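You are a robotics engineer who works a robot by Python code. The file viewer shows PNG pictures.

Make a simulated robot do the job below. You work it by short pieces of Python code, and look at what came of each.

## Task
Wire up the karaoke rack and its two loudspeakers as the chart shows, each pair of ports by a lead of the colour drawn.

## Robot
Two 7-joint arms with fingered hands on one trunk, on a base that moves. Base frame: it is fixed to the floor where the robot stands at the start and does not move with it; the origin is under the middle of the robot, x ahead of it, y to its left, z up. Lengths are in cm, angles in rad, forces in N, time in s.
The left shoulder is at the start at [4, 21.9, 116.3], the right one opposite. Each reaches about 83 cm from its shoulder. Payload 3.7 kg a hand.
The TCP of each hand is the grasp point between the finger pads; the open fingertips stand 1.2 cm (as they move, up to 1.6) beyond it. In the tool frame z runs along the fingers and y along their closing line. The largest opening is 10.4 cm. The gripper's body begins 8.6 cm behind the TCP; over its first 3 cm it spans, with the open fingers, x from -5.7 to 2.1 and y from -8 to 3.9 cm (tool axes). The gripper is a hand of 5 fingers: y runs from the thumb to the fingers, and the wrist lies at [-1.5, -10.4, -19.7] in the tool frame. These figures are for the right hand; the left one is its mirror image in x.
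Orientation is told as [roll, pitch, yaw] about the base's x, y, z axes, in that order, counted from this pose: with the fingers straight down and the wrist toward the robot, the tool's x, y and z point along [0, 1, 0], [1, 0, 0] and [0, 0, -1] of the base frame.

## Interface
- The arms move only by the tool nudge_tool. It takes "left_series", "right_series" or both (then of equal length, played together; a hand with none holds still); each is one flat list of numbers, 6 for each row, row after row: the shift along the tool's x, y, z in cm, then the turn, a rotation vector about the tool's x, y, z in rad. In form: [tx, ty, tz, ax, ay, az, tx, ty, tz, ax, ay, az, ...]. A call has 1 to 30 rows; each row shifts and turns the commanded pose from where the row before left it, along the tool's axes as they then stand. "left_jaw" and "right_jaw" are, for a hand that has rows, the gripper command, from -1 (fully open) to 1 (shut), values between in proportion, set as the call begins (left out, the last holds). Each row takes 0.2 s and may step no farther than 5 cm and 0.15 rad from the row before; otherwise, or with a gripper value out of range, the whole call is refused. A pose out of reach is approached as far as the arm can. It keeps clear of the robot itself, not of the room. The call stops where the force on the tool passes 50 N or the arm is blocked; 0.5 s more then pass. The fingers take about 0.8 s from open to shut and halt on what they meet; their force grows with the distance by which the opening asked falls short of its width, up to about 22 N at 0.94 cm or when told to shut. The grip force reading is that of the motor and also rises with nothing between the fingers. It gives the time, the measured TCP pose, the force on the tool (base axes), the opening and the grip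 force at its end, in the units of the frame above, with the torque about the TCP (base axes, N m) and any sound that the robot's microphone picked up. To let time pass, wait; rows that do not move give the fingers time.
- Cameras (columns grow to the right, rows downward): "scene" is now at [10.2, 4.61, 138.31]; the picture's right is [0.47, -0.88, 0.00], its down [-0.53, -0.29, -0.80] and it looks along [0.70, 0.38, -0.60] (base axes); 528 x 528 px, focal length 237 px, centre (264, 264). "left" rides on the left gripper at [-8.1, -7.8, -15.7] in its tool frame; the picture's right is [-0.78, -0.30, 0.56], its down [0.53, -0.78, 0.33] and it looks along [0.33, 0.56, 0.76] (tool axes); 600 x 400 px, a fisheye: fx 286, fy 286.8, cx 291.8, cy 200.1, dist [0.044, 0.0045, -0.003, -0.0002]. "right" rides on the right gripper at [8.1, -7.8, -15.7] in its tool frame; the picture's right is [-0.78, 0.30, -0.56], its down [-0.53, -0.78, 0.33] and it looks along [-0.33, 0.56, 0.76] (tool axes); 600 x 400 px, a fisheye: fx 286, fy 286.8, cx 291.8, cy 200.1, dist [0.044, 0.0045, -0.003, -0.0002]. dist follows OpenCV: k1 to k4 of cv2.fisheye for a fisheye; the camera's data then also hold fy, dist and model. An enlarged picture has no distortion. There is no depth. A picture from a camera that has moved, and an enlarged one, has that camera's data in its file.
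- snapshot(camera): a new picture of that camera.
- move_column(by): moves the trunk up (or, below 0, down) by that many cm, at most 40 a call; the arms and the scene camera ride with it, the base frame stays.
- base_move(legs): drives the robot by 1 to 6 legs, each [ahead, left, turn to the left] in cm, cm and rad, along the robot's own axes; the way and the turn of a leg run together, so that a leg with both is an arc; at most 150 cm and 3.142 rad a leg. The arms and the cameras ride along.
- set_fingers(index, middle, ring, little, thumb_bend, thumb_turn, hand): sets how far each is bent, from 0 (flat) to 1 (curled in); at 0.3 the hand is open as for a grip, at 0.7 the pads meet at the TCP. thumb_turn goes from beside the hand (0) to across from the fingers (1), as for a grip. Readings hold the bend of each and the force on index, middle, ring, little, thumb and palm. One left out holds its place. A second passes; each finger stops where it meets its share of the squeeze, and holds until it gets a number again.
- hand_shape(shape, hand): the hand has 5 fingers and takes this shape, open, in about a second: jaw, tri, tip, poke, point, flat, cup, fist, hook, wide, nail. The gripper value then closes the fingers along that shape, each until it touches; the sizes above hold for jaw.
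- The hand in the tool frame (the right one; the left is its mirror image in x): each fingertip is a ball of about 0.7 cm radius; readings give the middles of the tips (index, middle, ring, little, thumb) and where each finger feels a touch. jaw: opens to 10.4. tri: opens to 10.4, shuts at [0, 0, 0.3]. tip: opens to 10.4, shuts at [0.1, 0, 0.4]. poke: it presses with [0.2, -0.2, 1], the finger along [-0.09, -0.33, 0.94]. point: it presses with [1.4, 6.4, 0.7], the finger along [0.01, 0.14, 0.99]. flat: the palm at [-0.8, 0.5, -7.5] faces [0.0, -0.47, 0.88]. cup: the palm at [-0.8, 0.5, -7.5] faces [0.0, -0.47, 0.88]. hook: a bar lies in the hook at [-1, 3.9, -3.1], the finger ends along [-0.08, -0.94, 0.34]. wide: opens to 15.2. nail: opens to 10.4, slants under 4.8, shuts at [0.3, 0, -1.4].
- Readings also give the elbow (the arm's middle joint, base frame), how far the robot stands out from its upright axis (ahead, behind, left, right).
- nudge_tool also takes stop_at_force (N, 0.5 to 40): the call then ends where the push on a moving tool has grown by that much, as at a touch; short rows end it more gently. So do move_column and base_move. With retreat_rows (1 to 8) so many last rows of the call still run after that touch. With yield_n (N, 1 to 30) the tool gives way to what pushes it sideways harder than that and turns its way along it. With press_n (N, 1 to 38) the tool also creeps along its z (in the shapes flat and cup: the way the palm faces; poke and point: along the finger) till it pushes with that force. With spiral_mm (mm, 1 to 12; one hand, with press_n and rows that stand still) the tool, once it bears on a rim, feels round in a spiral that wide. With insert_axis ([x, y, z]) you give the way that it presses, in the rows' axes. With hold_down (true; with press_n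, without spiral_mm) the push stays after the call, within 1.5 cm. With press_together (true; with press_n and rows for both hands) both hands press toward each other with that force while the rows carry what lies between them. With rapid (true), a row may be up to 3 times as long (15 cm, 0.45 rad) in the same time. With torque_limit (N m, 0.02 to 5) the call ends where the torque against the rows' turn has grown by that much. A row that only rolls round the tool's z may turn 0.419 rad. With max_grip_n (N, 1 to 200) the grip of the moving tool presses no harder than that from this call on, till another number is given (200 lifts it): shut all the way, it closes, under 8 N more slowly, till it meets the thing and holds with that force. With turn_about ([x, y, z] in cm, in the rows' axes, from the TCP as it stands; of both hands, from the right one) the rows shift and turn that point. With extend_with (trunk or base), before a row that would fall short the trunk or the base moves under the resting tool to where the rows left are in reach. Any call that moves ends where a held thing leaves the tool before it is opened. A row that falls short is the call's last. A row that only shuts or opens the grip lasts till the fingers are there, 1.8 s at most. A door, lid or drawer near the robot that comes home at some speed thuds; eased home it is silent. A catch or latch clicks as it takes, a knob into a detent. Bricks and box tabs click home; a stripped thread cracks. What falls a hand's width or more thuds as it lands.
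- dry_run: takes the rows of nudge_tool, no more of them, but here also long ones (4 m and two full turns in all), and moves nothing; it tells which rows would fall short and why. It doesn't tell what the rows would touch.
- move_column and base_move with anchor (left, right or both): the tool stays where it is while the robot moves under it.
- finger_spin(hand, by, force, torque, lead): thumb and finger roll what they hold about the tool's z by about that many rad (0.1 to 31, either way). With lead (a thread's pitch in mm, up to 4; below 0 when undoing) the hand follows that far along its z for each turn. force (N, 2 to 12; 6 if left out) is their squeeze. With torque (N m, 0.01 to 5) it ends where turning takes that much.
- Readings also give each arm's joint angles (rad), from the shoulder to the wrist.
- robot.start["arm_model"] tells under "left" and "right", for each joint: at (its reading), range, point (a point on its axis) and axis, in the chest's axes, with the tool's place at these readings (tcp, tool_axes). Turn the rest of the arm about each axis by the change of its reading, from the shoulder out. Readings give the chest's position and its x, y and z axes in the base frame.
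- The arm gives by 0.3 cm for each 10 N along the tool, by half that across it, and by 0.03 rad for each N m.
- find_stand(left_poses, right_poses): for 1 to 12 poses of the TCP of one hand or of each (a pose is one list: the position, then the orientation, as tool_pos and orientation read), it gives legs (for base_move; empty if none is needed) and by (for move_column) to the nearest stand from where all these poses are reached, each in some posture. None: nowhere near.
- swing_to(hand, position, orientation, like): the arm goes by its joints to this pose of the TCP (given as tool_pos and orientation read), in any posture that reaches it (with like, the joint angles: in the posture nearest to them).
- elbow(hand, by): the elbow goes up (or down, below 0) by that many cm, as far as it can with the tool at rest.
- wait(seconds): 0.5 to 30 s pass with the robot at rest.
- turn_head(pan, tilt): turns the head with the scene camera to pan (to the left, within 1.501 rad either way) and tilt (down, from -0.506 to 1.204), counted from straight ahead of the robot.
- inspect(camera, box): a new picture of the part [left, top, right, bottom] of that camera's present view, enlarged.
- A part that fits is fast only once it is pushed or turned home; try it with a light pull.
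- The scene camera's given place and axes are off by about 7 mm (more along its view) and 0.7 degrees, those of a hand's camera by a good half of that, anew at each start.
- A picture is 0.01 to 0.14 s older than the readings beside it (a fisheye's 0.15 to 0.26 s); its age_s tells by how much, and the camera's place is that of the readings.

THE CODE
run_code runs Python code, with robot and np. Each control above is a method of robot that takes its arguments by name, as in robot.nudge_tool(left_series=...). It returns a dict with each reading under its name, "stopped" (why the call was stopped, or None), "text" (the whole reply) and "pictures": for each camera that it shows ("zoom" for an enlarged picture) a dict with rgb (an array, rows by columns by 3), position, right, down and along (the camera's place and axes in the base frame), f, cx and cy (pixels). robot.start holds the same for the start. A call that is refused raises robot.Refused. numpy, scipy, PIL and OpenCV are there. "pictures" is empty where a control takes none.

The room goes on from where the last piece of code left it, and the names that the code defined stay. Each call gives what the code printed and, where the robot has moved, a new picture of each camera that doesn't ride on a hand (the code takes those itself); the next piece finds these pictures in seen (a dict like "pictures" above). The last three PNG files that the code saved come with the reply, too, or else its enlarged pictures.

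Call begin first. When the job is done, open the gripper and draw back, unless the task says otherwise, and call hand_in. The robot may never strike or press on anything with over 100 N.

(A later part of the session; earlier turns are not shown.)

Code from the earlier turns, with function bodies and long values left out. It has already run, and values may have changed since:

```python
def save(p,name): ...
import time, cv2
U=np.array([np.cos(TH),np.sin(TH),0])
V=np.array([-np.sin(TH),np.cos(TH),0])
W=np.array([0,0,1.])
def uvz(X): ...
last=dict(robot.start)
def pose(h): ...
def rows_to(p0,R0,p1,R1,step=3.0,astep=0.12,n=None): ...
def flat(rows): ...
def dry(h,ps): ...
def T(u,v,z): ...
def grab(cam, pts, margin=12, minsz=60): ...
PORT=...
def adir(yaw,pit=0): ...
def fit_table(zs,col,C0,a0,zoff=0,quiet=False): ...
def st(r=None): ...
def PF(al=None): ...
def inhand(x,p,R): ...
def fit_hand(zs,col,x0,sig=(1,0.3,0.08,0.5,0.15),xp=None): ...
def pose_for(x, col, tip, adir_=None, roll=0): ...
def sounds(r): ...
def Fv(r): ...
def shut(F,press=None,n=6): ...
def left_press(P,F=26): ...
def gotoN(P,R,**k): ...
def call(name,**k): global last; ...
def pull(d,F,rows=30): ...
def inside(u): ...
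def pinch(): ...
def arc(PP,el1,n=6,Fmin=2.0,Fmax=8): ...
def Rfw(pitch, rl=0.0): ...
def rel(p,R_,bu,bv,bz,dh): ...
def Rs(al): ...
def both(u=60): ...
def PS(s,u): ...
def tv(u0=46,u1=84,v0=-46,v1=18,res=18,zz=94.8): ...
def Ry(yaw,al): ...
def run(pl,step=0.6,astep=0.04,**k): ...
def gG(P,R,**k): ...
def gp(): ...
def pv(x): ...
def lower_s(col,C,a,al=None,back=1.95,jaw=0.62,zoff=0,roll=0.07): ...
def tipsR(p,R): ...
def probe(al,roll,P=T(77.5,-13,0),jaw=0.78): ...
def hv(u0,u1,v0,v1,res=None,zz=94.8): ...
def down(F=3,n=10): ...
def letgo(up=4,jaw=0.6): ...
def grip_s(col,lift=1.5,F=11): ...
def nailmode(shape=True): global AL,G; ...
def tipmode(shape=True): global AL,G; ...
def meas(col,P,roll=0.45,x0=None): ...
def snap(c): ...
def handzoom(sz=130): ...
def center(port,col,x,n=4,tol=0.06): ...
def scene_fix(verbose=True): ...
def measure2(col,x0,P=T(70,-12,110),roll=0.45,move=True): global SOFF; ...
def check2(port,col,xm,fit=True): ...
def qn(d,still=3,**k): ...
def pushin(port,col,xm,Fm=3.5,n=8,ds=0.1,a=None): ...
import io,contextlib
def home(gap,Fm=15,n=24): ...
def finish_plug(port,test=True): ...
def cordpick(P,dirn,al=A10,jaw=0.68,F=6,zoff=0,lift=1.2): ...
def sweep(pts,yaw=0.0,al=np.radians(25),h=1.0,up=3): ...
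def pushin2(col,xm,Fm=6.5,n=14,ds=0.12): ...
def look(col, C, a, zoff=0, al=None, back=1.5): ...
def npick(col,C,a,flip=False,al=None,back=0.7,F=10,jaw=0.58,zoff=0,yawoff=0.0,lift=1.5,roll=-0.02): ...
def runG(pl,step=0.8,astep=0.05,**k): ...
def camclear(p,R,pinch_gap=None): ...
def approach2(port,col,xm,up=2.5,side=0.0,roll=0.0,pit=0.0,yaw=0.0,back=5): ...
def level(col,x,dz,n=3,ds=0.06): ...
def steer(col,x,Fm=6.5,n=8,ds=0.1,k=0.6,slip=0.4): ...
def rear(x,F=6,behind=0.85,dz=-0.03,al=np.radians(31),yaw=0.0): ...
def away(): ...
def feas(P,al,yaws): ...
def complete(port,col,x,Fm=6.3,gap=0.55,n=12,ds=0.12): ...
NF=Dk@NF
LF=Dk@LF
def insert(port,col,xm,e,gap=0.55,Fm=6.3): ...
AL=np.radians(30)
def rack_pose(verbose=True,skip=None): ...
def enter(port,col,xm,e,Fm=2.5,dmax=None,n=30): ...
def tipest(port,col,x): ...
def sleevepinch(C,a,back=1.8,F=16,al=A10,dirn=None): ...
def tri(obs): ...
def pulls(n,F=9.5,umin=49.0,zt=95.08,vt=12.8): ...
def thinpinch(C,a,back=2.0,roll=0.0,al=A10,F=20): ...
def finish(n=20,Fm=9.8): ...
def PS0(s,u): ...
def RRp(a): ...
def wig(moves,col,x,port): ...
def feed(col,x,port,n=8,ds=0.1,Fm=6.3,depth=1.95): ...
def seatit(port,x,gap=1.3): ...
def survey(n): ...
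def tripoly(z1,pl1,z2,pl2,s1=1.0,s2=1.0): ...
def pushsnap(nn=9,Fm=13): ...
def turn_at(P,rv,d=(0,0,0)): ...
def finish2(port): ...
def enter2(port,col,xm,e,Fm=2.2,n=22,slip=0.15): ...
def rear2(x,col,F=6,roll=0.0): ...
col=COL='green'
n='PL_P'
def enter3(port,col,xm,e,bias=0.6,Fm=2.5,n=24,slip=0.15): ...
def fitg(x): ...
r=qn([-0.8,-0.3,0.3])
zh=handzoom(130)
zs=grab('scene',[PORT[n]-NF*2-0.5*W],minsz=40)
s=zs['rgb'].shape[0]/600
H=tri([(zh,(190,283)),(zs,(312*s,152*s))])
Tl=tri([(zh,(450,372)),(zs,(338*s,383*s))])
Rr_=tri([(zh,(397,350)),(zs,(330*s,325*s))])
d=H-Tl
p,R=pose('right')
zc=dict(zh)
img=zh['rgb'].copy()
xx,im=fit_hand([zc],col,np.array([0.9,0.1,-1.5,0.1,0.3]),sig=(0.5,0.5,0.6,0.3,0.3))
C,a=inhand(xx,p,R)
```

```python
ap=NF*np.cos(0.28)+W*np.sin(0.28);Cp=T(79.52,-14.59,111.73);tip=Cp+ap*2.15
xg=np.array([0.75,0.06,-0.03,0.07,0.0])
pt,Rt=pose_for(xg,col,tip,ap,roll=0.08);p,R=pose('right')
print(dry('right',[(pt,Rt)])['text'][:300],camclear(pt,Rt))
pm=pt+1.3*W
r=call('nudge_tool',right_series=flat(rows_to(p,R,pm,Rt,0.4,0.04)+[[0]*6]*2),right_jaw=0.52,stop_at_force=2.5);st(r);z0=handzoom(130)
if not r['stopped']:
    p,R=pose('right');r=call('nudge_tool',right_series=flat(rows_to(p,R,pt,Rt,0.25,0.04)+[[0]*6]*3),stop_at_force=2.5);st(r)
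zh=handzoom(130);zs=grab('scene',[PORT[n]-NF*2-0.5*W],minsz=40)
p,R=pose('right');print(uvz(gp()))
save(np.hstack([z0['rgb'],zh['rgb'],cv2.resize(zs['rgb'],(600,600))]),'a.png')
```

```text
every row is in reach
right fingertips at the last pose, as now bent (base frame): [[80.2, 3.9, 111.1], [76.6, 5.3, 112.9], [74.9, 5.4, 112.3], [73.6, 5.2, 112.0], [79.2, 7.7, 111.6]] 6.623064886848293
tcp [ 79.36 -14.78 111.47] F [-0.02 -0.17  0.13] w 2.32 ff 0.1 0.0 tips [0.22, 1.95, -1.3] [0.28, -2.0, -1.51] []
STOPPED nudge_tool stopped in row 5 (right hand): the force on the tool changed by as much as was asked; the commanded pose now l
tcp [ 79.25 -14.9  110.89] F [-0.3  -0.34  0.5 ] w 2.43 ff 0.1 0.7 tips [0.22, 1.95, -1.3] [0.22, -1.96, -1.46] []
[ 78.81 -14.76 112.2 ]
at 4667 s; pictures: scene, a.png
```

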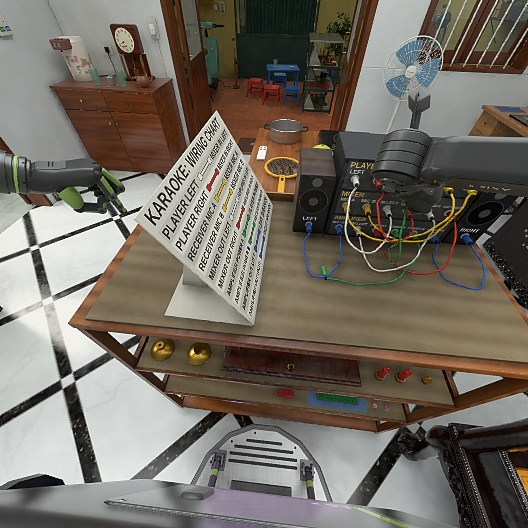

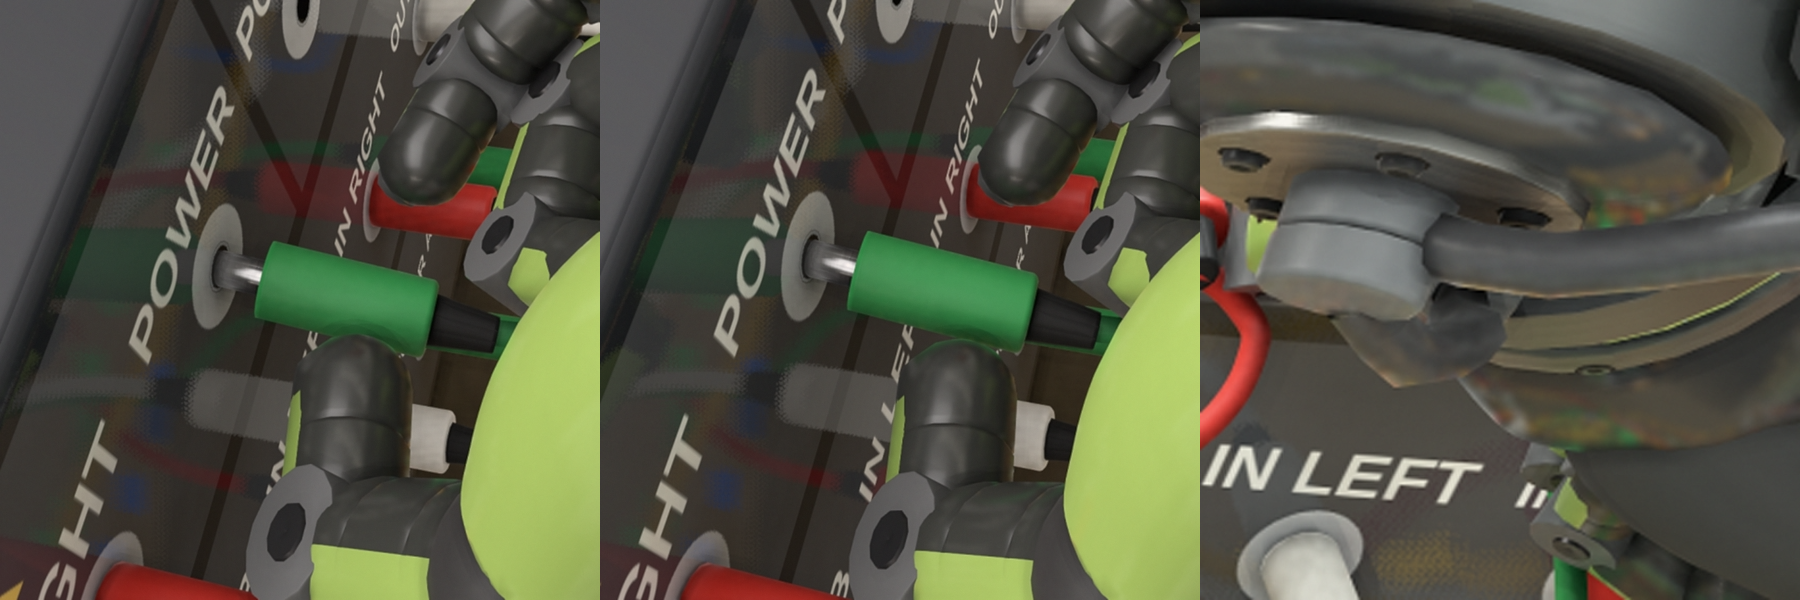

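```python
xx,im=fit_hand([handzoom(130)],col,np.array([0.75,0.1,-0.7,0.1,0.0]),sig=(0.5,0.5,0.6,0.3,0.15));p,R=pose('right');C,a=inhand(xx,p,R);print(uvz(C),np.round([a@NF,a@LF,a[2]],2),tipest(n,col,xx))
pr,Rr=rack_pose();C2,a2=inhand(xx,pr,Rr);print(uvz(C2+a2*2.15),uvz(PORT[n]))
pt,Rt=pose_for(xg,col,tip,ap,roll=0.28)
r=call('nudge_tool',right_series=flat(rows_to(p,R,pt+0.7*W,Rt,0.25,0.04)+[[0]*6]*3),stop_at_force=3);st(r)
xx,im2=fit_hand([handzoom(130)],col,np.array([0.75,0.1,-0.7,0.1,0.0]),sig=(0.5,0.5,0.6,0.3,0.15));p,R=pose('right');C,a=inhand(xx,p,R);print(uvz(C),np.round([a@NF,a@LF,a[2]],2),tipest(n,col,xx))
save(np.hstack([im,im2,handzoom(260)['rgb']]),'a.png')
```

```text
in hand [0.596, 0.264, -0.402, 0.109, 0.063, -0.0, -0.0]
[ 79.51 -14.52 112.  ] [0.94 0.03 0.34] [0.75 0.12 0.38]
rings [] shift [0. 0. 0.] rot [0.0, 0.0, 0.0] res None
[ 81.53 -14.48 112.73] [ 80.77 -14.59 112.35]
tcp [ 79.48 -14.4  110.98] F [ 0.11 -0.21  0.22] w 2.42 ff 0.0 0.1 tips [0.22, 1.95, -1.3] [0.23, -2.08, -1.51] []
in hand [0.551, -0.161, -0.516, 0.11, 0.093, -0.0, 0.0]
[ 79.42 -14.63 111.95] [0.93 0.02 0.37] [ 0.64 -0.01  0.4 ]
at 4669 s; pictures: scene, a.png
```

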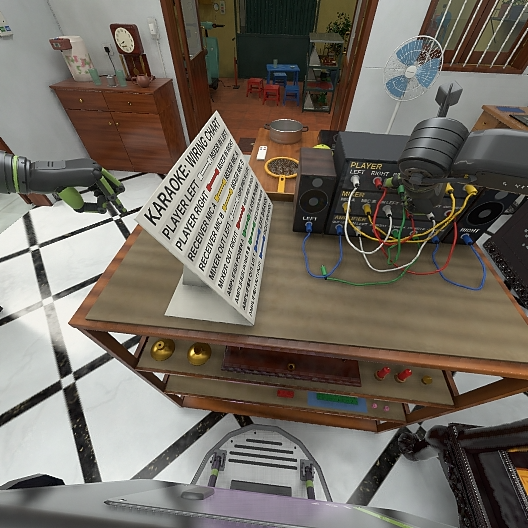

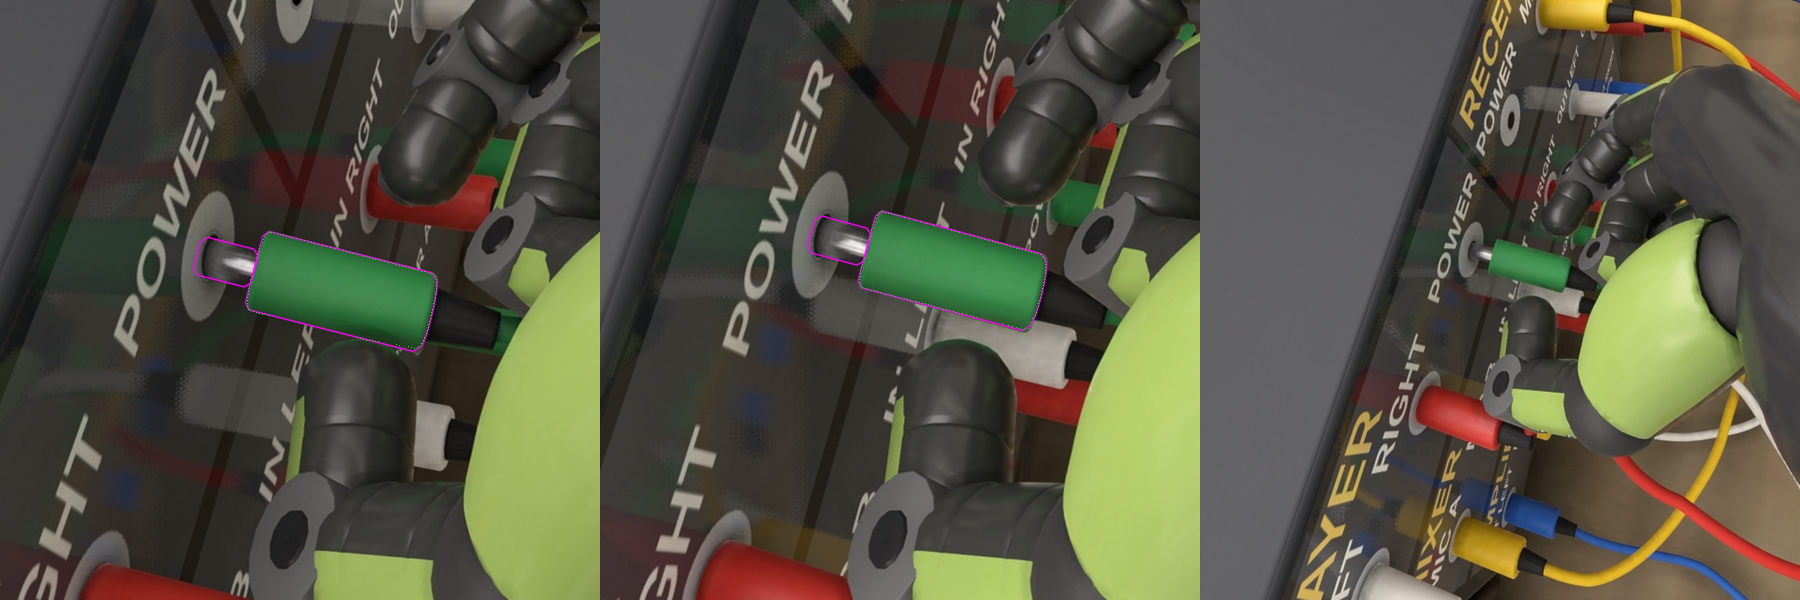

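```python
p,R=pose('right');d=R@PF()@np.array([-0.17,-0.30,-0.6]);print(np.round([d@NF,d@LF,d[2]],2))
r=call('nudge_tool',right_series=flat(rows_to(p,R,p+d,R,0.2,0.04)+[[0]*6]*3),stop_at_force=3.5);st(r)
xx,im2=fit_hand([handzoom(130)],col,np.array([0.72,0.1,-0.1,0.1,0.05]),sig=(0.5,0.5,0.6,0.3,0.15));p,R=pose('right');C,a=inhand(xx,p,R);print(uvz(C),np.round([a@NF,a@LF,a[2]],2),tipest(n,col,xx),uvz(gp()))
save(im2,'a.png')
```

```text
[-0.   -0.11 -0.68]
tcp [ 79.58 -14.56 110.31] F [-0.08 -0.01  0.43] w 2.42 ff 0.1 0.0 tips [0.22, 1.95, -1.3] [0.23, -2.08, -1.51] []
in hand [0.659, 0.087, -0.084, 0.102, 0.118, -0.0, -0.0]
[ 79.45 -14.76 111.64] [0.92 0.   0.39] [ 0.66 -0.18  0.13] [ 78.8  -14.82 111.52]
at 4671 s; pictures: scene, a.png
```

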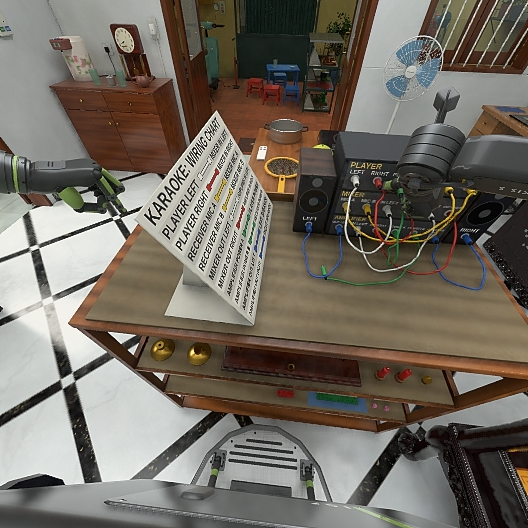

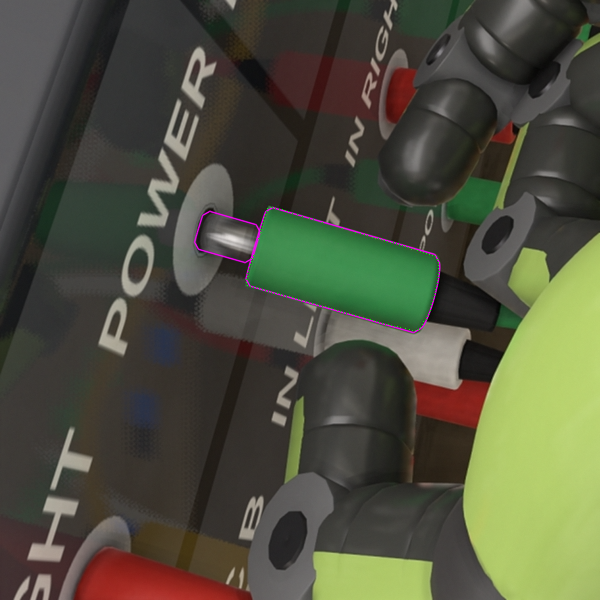

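```python
r=shut(5,n=8);st(r);r=shut(10,n=4);st(r);print(r.get('right_touch'))
x,im2=fit_hand([handzoom(130)],col,xx,sig=(0.5,0.5,0.3,0.3,0.1));p,R=pose('right');C,a=inhand(x,p,R);print(uvz(C),np.round([a@NF,a@LF,a[2]],2),tipest(n,col,x),uvz(gp()))
save(im2,'a.png')
```

```text
tcp [ 79.57 -14.56 110.31] F [-0.28  0.02 -0.14] w 0.5 ff 5.7 5.9 tips [0.35, 0.8, -1.29] [0.28, -1.33, -1.5] []
tcp [ 79.55 -14.57 110.29] F [-0.54  0.19  0.1 ] w 0.44 ff 9.9 9.3 tips [0.35, 0.8, -1.29] [0.28, -1.33, -1.5] []
[[0.43, 0.28, -1.14], None, None, None, [0.46, -0.78, -1.11]]
in hand [0.636, 0.155, -0.067, 0.064, 0.106, -0.0, -0.0]
[ 79.39 -14.7  111.65] [ 0.93 -0.03  0.37] [ 0.61 -0.19  0.1 ] [ 78.76 -14.83 111.5 ]
at 4674 s; pictures: scene, a.png
```

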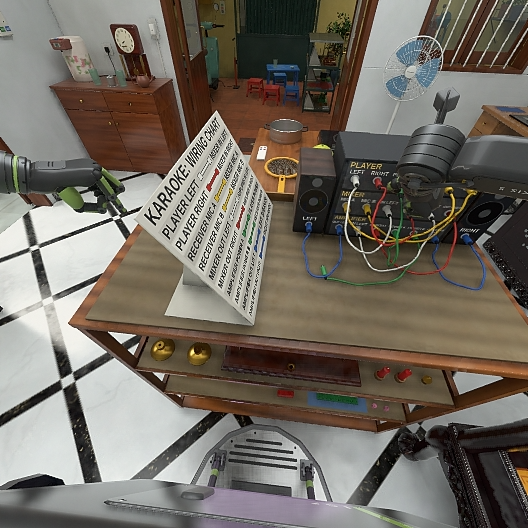

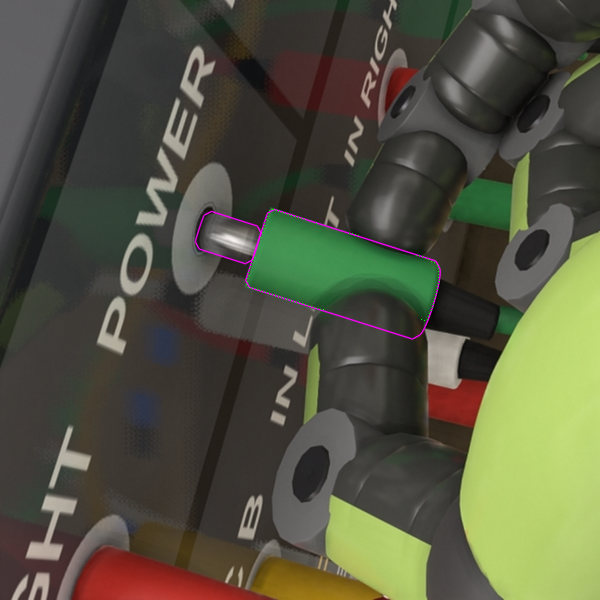

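```python
ims=[]
for k in range(3):
    p,R=pose('right');C,a=inhand(x,p,R);tip=C+a*2.05
    r=turn_at(tip,0.1*LF+(0.01*W),(0.03,0,0))
    with contextlib.redirect_stdout(io.StringIO()): x,im=fit_hand([handzoom(115)],col,x,sig=(0.2,0.12,0.05,0.12,0.03))
    p,R=pose('right');C,a=inhand(x,p,R)
    print(Fv(r),r['right_gripper_width'],r['right_finger forces'][0],sounds(r),uvz(gp()),np.round(x,2),np.round([a@LF,a[2]],2),tipest(n,col,x));ims.append(im)
    if r['stopped'] or np.linalg.norm(Fv(r))>4: break
save(np.hstack(ims),'a.png')
```

```text
[-1.28  0.5  -0.21] 0.43 10.2 [] [ 78.75 -14.64 111.72] [ 0.64  0.15 -0.07  0.07  0.11] [-0.02  0.28] [0.68 0.02 0.04]
[-1.44 -0.4  -0.58] 0.43 10.1 [] [ 78.71 -14.67 112.11] [ 0.64  0.14 -0.08  0.05  0.12] [-0.03  0.18] [ 0.7  -0.05  0.16]
[-1.28 -0.24 -0.9 ] 0.43 10.4 [] [ 78.81 -14.77 112.27] [ 0.64  0.12 -0.1   0.05  0.11] [-0.02  0.08] [ 0.82 -0.13  0.02]
at 4678 s; pictures: scene, a.png
```

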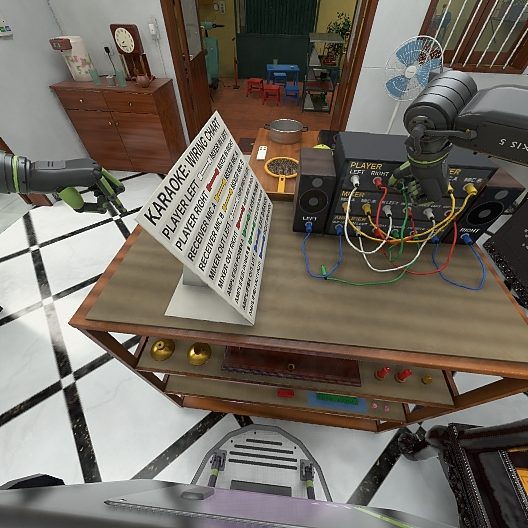

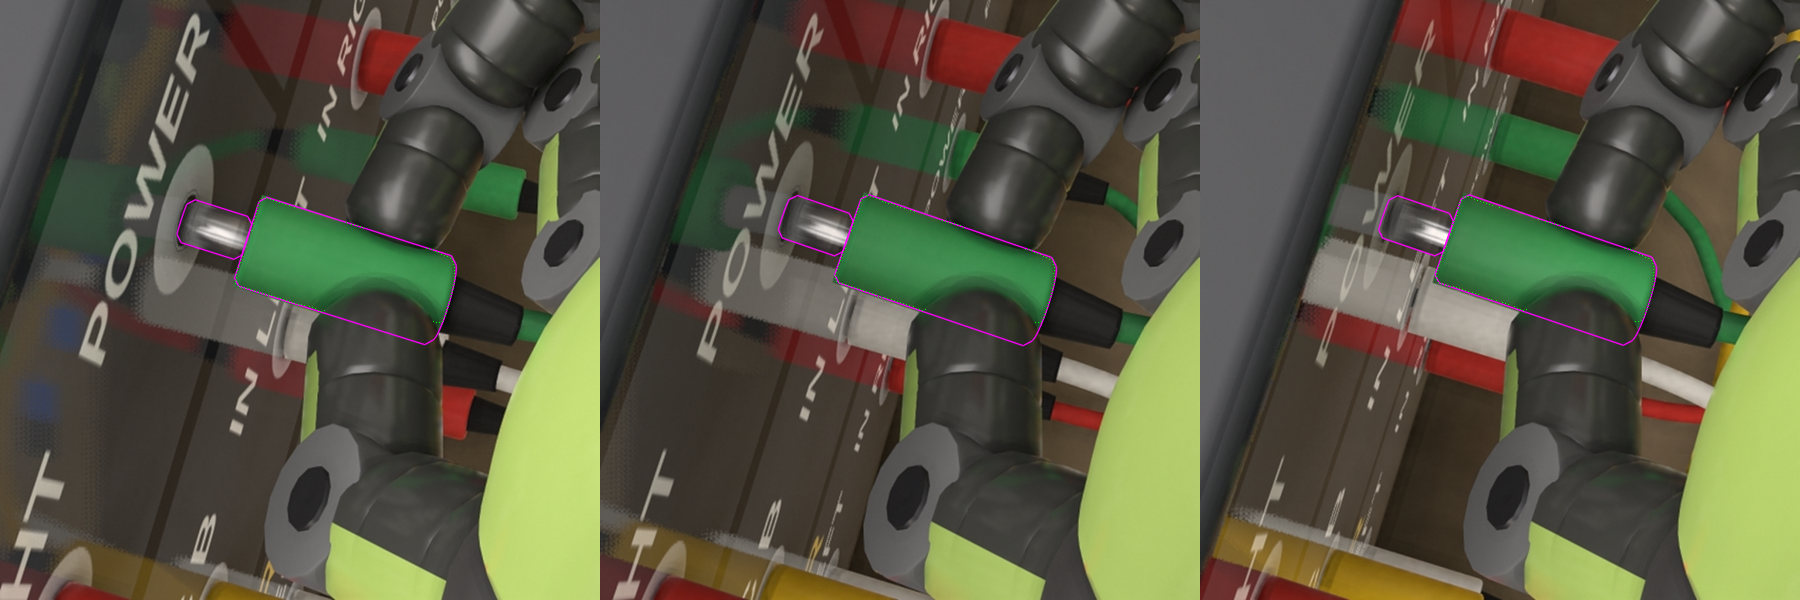

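```python
p,R=pose('right');C,a=inhand(x,p,R);r=turn_at(C+a*2.05,0.05*LF+0.02*W,(0.03,0,0));print(Fv(r))
x0=x.copy()
for i in range(8):
    F=Fv(last);r=qn([0.1,float(np.clip(F[1]*0.05,-.06,.06)),float(np.clip(F[2]*0.05,-.06,.06))])
    with contextlib.redirect_stdout(io.StringIO()): x,im=fit_hand([handzoom(115)],col,x,sig=(0.2,0.12,0.05,0.12,0.03))
    p,R=pose('right');C,a=inhand(x,p,R);F=Fv(r)
    print(F,r['right_gripper_width'],r['right_finger forces'][0],sounds(r),uvz(gp()),np.round(x,2),np.round([a@LF,a[2]],2),tipest(n,col,x))
    if r['stopped'] or F[0]<-5.5 or r['right_gripper_width']<0.25 or x0[0]-x[0]>0.2 or sounds(r): break
save(im,'a.png')
```

```text
[-1.28 -0.61 -0.5 ]
[-3.42 -0.16 -0.72] 0.43 10.6 [] [ 78.83 -14.7  112.53] [ 0.61  0.12 -0.11  0.05  0.11] [0.   0.03] [0.81 0.02 0.11]
[-4.85 -0.03 -0.26] 0.43 10.7 [] [ 79.01 -14.73 112.42] [ 0.58  0.11 -0.12  0.05  0.12] [-0.    0.03] [ 0.96 -0.02  0.  ]
[-5.11  0.01 -0.63] 0.43 10.3 [] [ 79.06 -14.7  112.36] [ 0.58  0.11 -0.13  0.03  0.12] [-0.02  0.03] [ 1.01 -0.04 -0.06]
[-5.55 -0.23  0.15] 0.43 10.1 [] [ 79.05 -14.67 112.35] [ 0.56  0.11 -0.14  0.04  0.13] [-0.01  0.04] [ 0.98  0.01 -0.07]
at 4683 s; pictures: scene, a.png
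```

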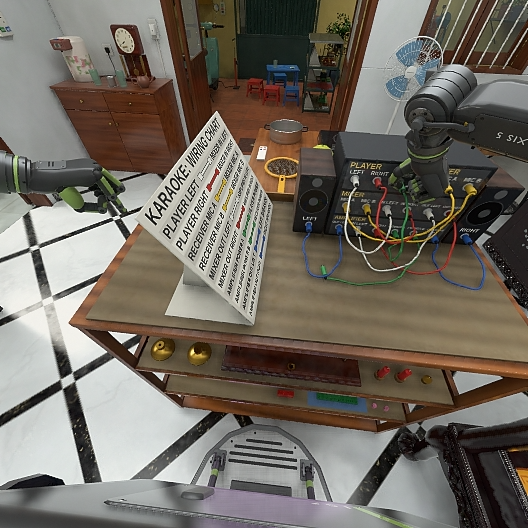

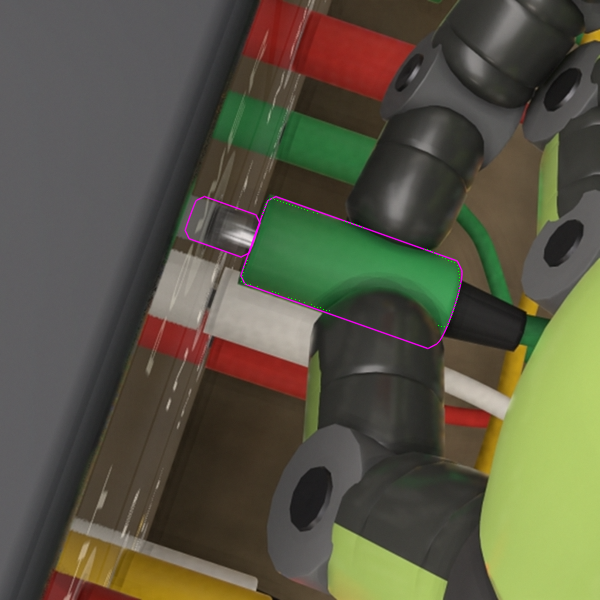

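```python
r=shut(16,n=3);st(r)
ok=False
for i in range(9):
    F=Fv(last);r=qn([0.1,float(np.clip(F[1]*0.05,-.06,.06)),float(np.clip(F[2]*0.05,-.06,.06))])
    with contextlib.redirect_stdout(io.StringIO()): x,im=fit_hand([handzoom(115)],col,x,sig=(0.2,0.12,0.05,0.12,0.03))
    p,R=pose('right');C,a=inhand(x,p,R);F=Fv(r)
    print(F,r['right_gripper_width'],r['right_finger forces'][0],sounds(r),uvz(gp()),np.round(x,2),tipest(n,col,x))
    if r['stopped'] or F[0]<-12.5 or r['right_gripper_width']<0.25 or x[0]<0.3 or sounds(r): break
save(im,'a.png')
```

```text
tcp [ 79.35 -14.56 110.95] F [-5.34  0.74 -0.06] w 0.42 ff 14.8 14.3 tips [0.35, 0.8, -1.29] [0.28, -1.23, -1.5] []
[-6.24  1.17 -0.19] 0.45 15.0 [] [ 79.13 -14.65 112.31] [ 0.56  0.11 -0.14  0.03  0.13] [ 1.06  0.03 -0.1 ]
[-7.83  0.66  0.21] 0.46 15.2 [] [ 79.18 -14.62 112.27] [ 0.55  0.1  -0.14  0.02  0.15] [ 1.09  0.01 -0.12]
[-8.94  0.83 -0.49] 0.46 15.8 [] [ 79.29 -14.68 112.26] [ 0.53  0.09 -0.15  0.03  0.15] [ 1.18 -0.05 -0.13]
[-10.42  -0.29  -0.82] 0.46 16.7 [] [ 79.22 -14.72 112.3 ] [ 0.47  0.07 -0.16  0.01  0.16] [ 1.05 -0.15 -0.09]
[-11.13  -0.15  -0.51] 0.46 16.8 [] [ 79.26 -14.75 112.31] [ 0.46  0.07 -0.17  0.02  0.16] [ 1.07 -0.14 -0.09]
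[-10.94  -0.87  -0.07] 0.42 17.1 [] [ 79.27 -14.73 112.29] [ 0.45  0.05 -0.17  0.01  0.16] [ 1.08 -0.16 -0.1 ]
[-12.32  -1.19  -0.07] 0.48 17.6 [] [ 79.47 -14.81 112.3 ] [ 0.42  0.05 -0.19  0.02  0.15] [ 1.24 -0.23 -0.13]
[-10.6   -0.63   0.72] 0.48 17.5 ['heard: snap'] [ 79.71 -14.6  112.41] [ 0.41  0.03 -0.22  0.    0.14] [ 1.48 -0.05 -0.08]
at 4691 s; pictures: scene, a.png
```

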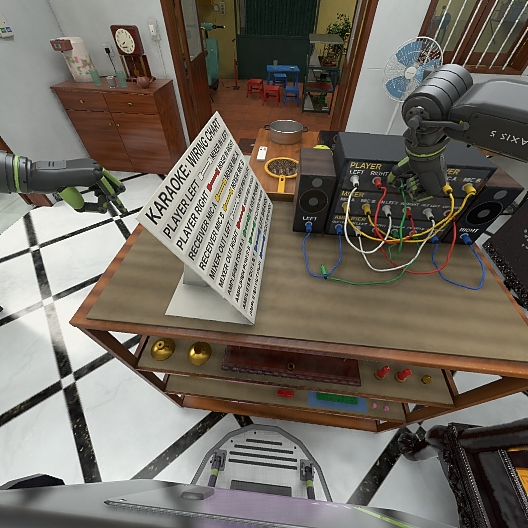

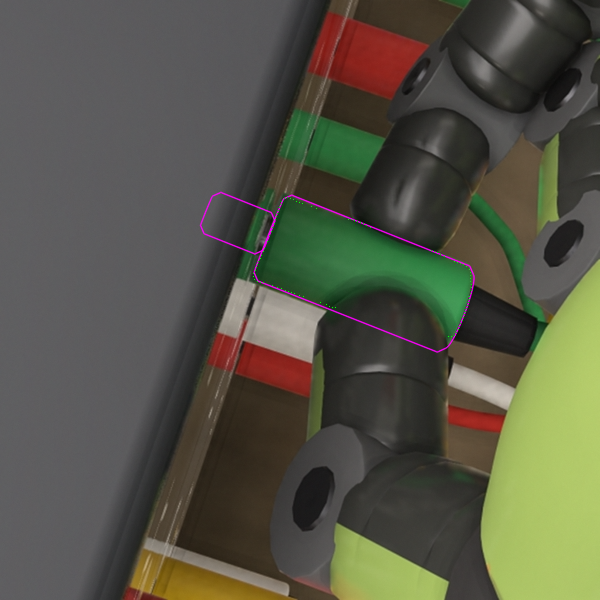

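```python
for i in range(3):
    r=qn([0.1,0,0]);F=Fv(r);print(F,sounds(r),uvz(gp()))
    if F[0]<-12.5 or r['stopped']: break
z0=handzoom(115)
r=qn([-0.1,0,0])
z=finish2(n)
if z is not None:
    r=qn([-3,0,3]);print(sounds(r),Fv(r));away();save(tv(),'t.png')
    save(np.hstack([z0['rgb'],z['rgb'],cv2.resize(grab('scene',[T(66,4,95),T(66,-32,95),T(81,4,117),T(81,-32,117)],margin=1)['rgb'],(600,600))]),'a.png')
```

```text
[-9.91 -0.86  0.71] [] [ 79.64 -14.49 112.21]
[-11.51  -0.28   1.87] [] [ 79.66 -14.5  112.21]
[-11.3   -0.55   1.8 ] [] [ 79.66 -14.51 112.21]
home [-13.25  -0.93   1.81] []
pull [3.57 0.04 2.45] []
press [-5.46  2.01  2.28] []
[]
[] [-0.32  0.11 -0.11]
at 4715 s; pictures: scene, t.png, a.png
```

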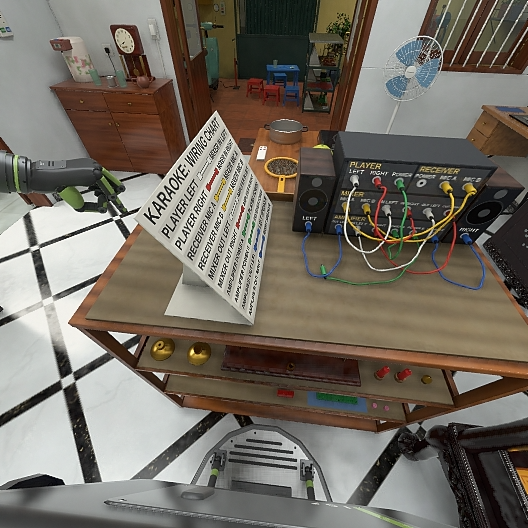

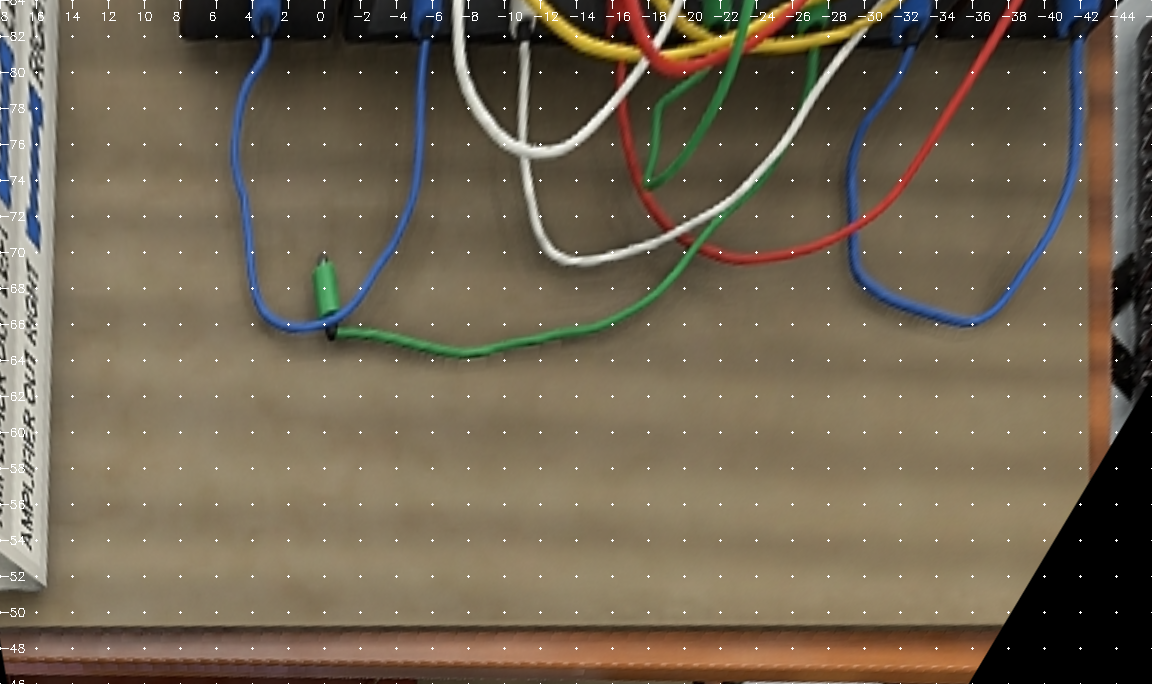

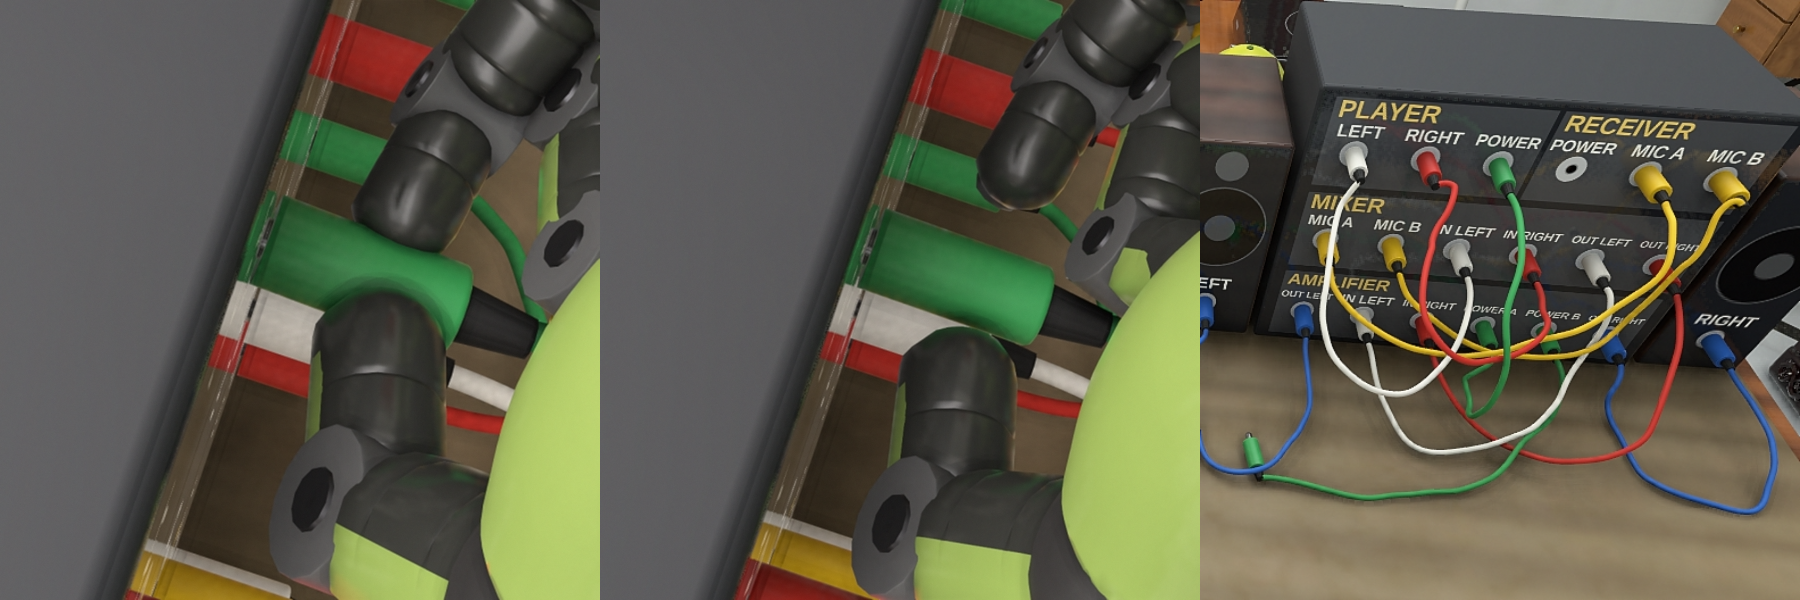

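```python
runG([(T(58,-20,114),Ry(0.2,0.5)),(T(61,-9,104),Ry(0.0,0.45))],step=1.5,astep=0.1);call('wait',seconds=0.5)
zh=grab('right',[T(62,6,95),T(62,-12,95),T(74,6,99),T(74,-12,99)],margin=1)
save(zh['rgb'],'a.png');save(hv(60,76,-14,6),'h.png')
```

```text
[ 58.19 -19.51 113.97] [-0.34 -0.53  0.4 ] 0.0 []
[ 60.72  -8.97 103.96] [-0.05  0.63  0.9 ] 0.0 []
at 4721 s; pictures: scene, a.png, h.png
```

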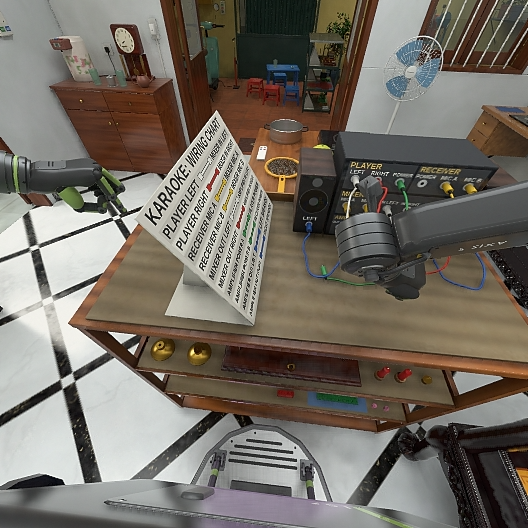

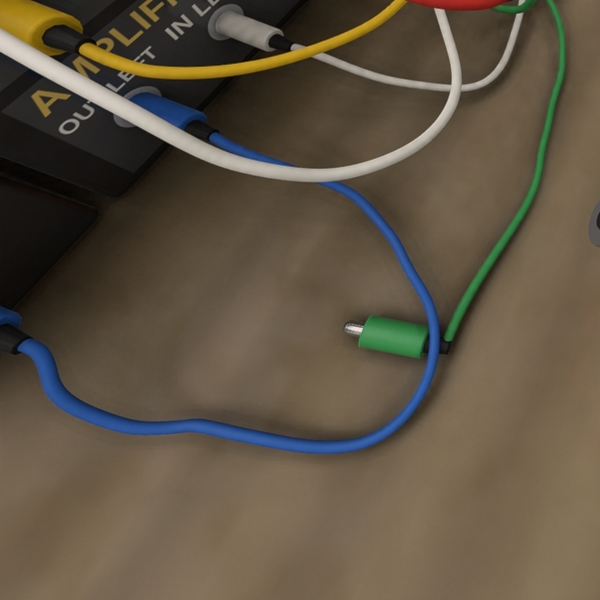

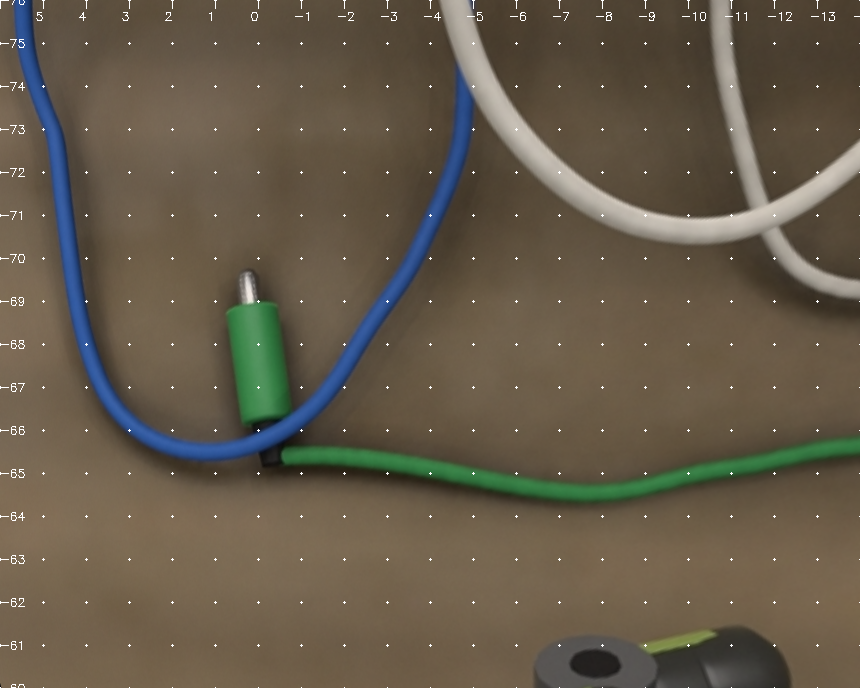

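```python
sweep([(66.3,-6.8),(63,-6.8),(60,-7),(57.5,-7.5)],yaw=0.0,h=0.72,up=5)
gG(T(58,-12,106),Ry(0.0,0.45));call('wait',seconds=0.5)
save(hv(52,72,-16,6),'h.png');save(tv(),'t.png')
```

```text
STOPPED nudge_tool stopped in row 7 (right hand): the force on the tool changed by as much as was asked; the commanded pose now l
at 4736 s; pictures: scene, h.png, t.png
```

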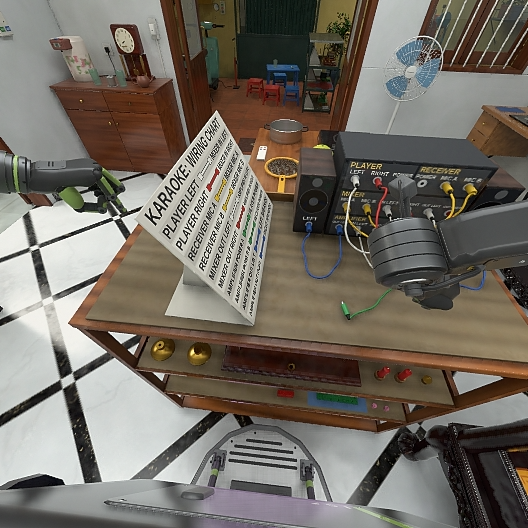

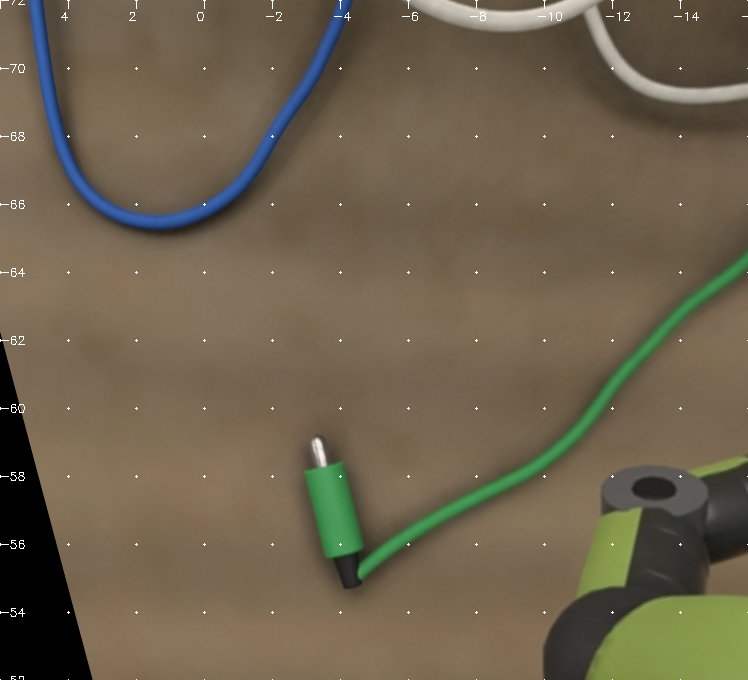

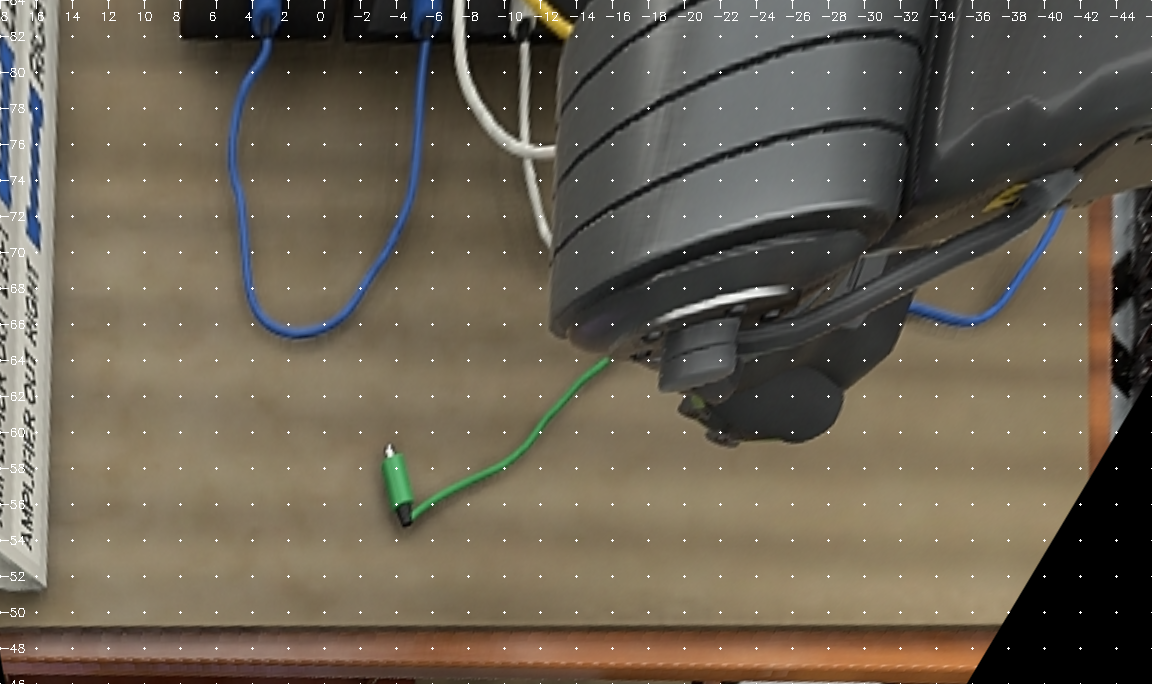

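```python
P=T(57,-3.8,95);z=grab('right',[P],minsz=130);C,a,im=fit_table([z],col,P,adir(0.2));print(uvz(C),np.arctan2(a@V,a@U))
im=npick(col,C,a,back=0.4,jaw=0.58,yawoff=-0.08);r=shut(14,n=6);st(r);print(r.get('right_touch'));save(np.hstack([im,handzoom(130)['rgb']]),'a.png')
```

```text
green C [57.   -3.81 94.98] yaw 0.241 medres 0.007
[57.   -3.81 94.98] 0.2412361410103888
green C [57.06 -3.95 94.98] yaw 0.242 medres 0.014
green C [57.05 -3.97 94.98] yaw 0.241 medres 0.011
down [95.27 95.33] [0.0, 0.0, 0.0, 0.1, 1.5, 0.1]
tcp [56.89 -4.43 93.91] F [-0.27 -1.5   4.59] w 0.87 ff 3.2 4.4 tips [0.35, 1.05, -1.34] [0.34, -1.32, -1.5] []
tcp [56.95 -4.26 93.79] F [ 0.65 -0.64  3.61] w 0.68 ff 7.2 8.4 tips [0.32, 0.97, -1.32] [0.28, -1.18, -1.65] []
[[0.49, 0.46, -0.95], None, None, None, [0.12, -0.75, -1.45]]
tcp [57.04 -4.25 95.27] F [-0.    0.3  -0.29] w 0.61 ff 7.7 7.6 tips [0.31, 0.83, -1.32] [0.16, -1.22, -1.59] []
[[0.4, 0.57, -1.06], None, None, None, [0.12, -0.74, -1.46]]
tcp [57.04 -4.25 95.26] F [ 0.1  -0.05 -0.27] w 0.49 ff 6.5 6.5 tips [0.31, 0.83, -1.32] [0.04, -1.17, -1.59] []
[[0.34, 0.41, -1.18], None, None, None, [0.05, -0.7, -1.42]]
at 4752 s; pictures: scene, a.png
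```

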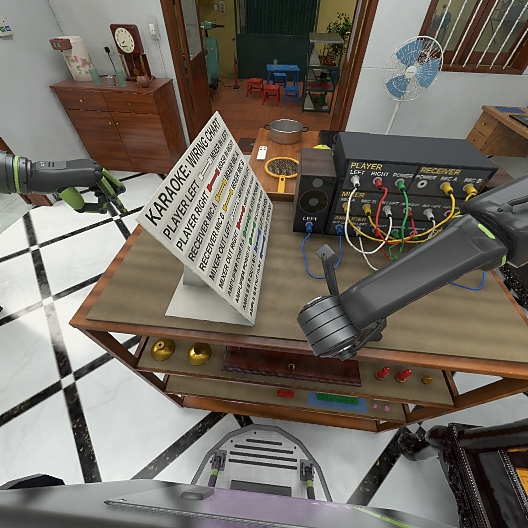

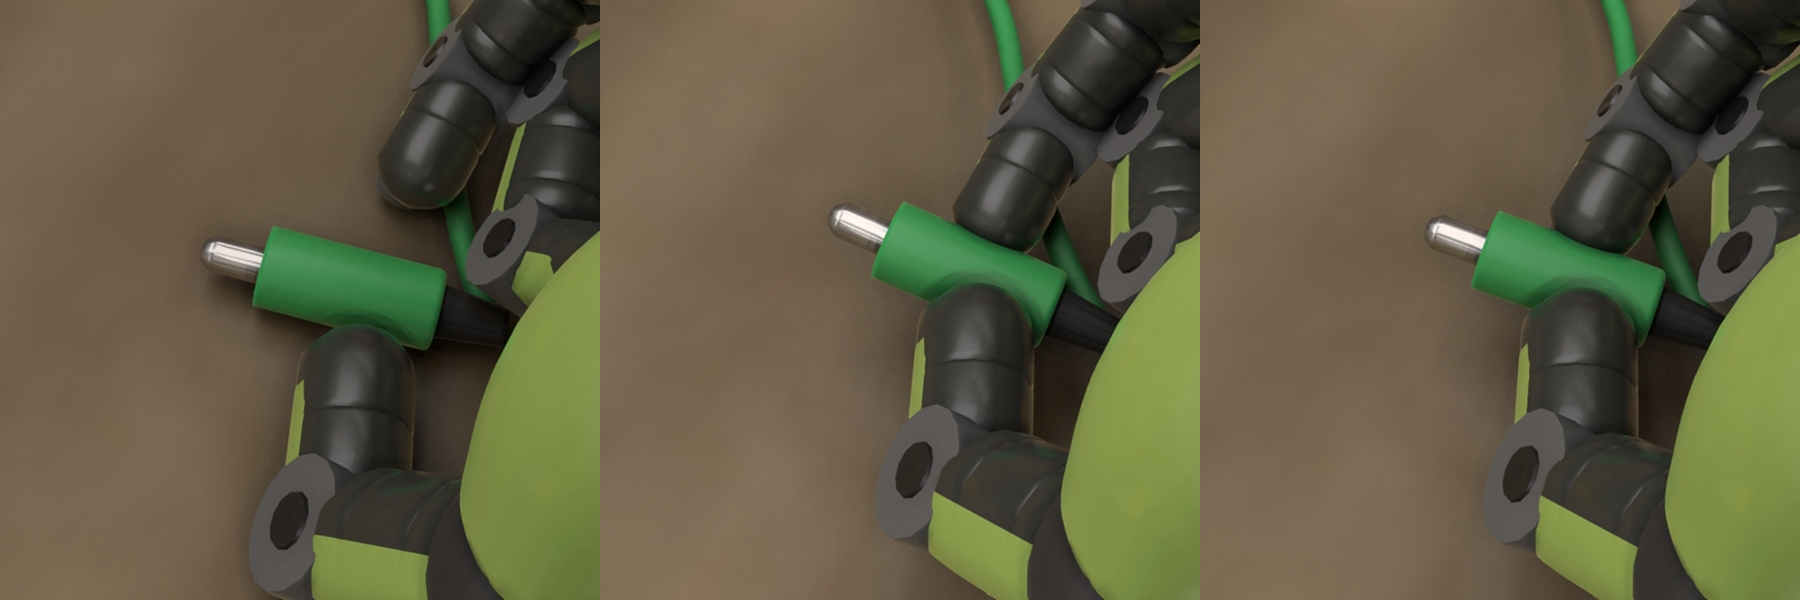

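```python
r=runG([(T(57.5,-6,99),Ry(0.15,AL)),(T(58,-14,103),Ry(0.1,AL)),(T(60,-21,109),Ry(0.1,AL)),(T(66,-21,115),Ry(0.2,AL))],step=0.6)
z0=grab('scene',[T(60,0,95),T(60,-32,95),T(81,0,117),T(81,-32,117)],margin=1)
save(np.hstack([cv2.resize(z0['rgb'],(600,600)),handzoom(130)['rgb']]),'a.png')
```

```text
[57.17 -6.07 98.8 ] [-0.51  0.44 -0.5 ] 6.0 []
[ 58.16 -14.04 102.99] [ 0.19 -0.87 -0.2 ] 6.7 []
[ 59.87 -20.82 109.12] [ 0.39 -0.51  0.3 ] 6.2 []
[ 66.09 -21.14 114.93] [-0.65  0.27  0.  ] 6.0 []
at 4765 s; pictures: scene, a.png
```

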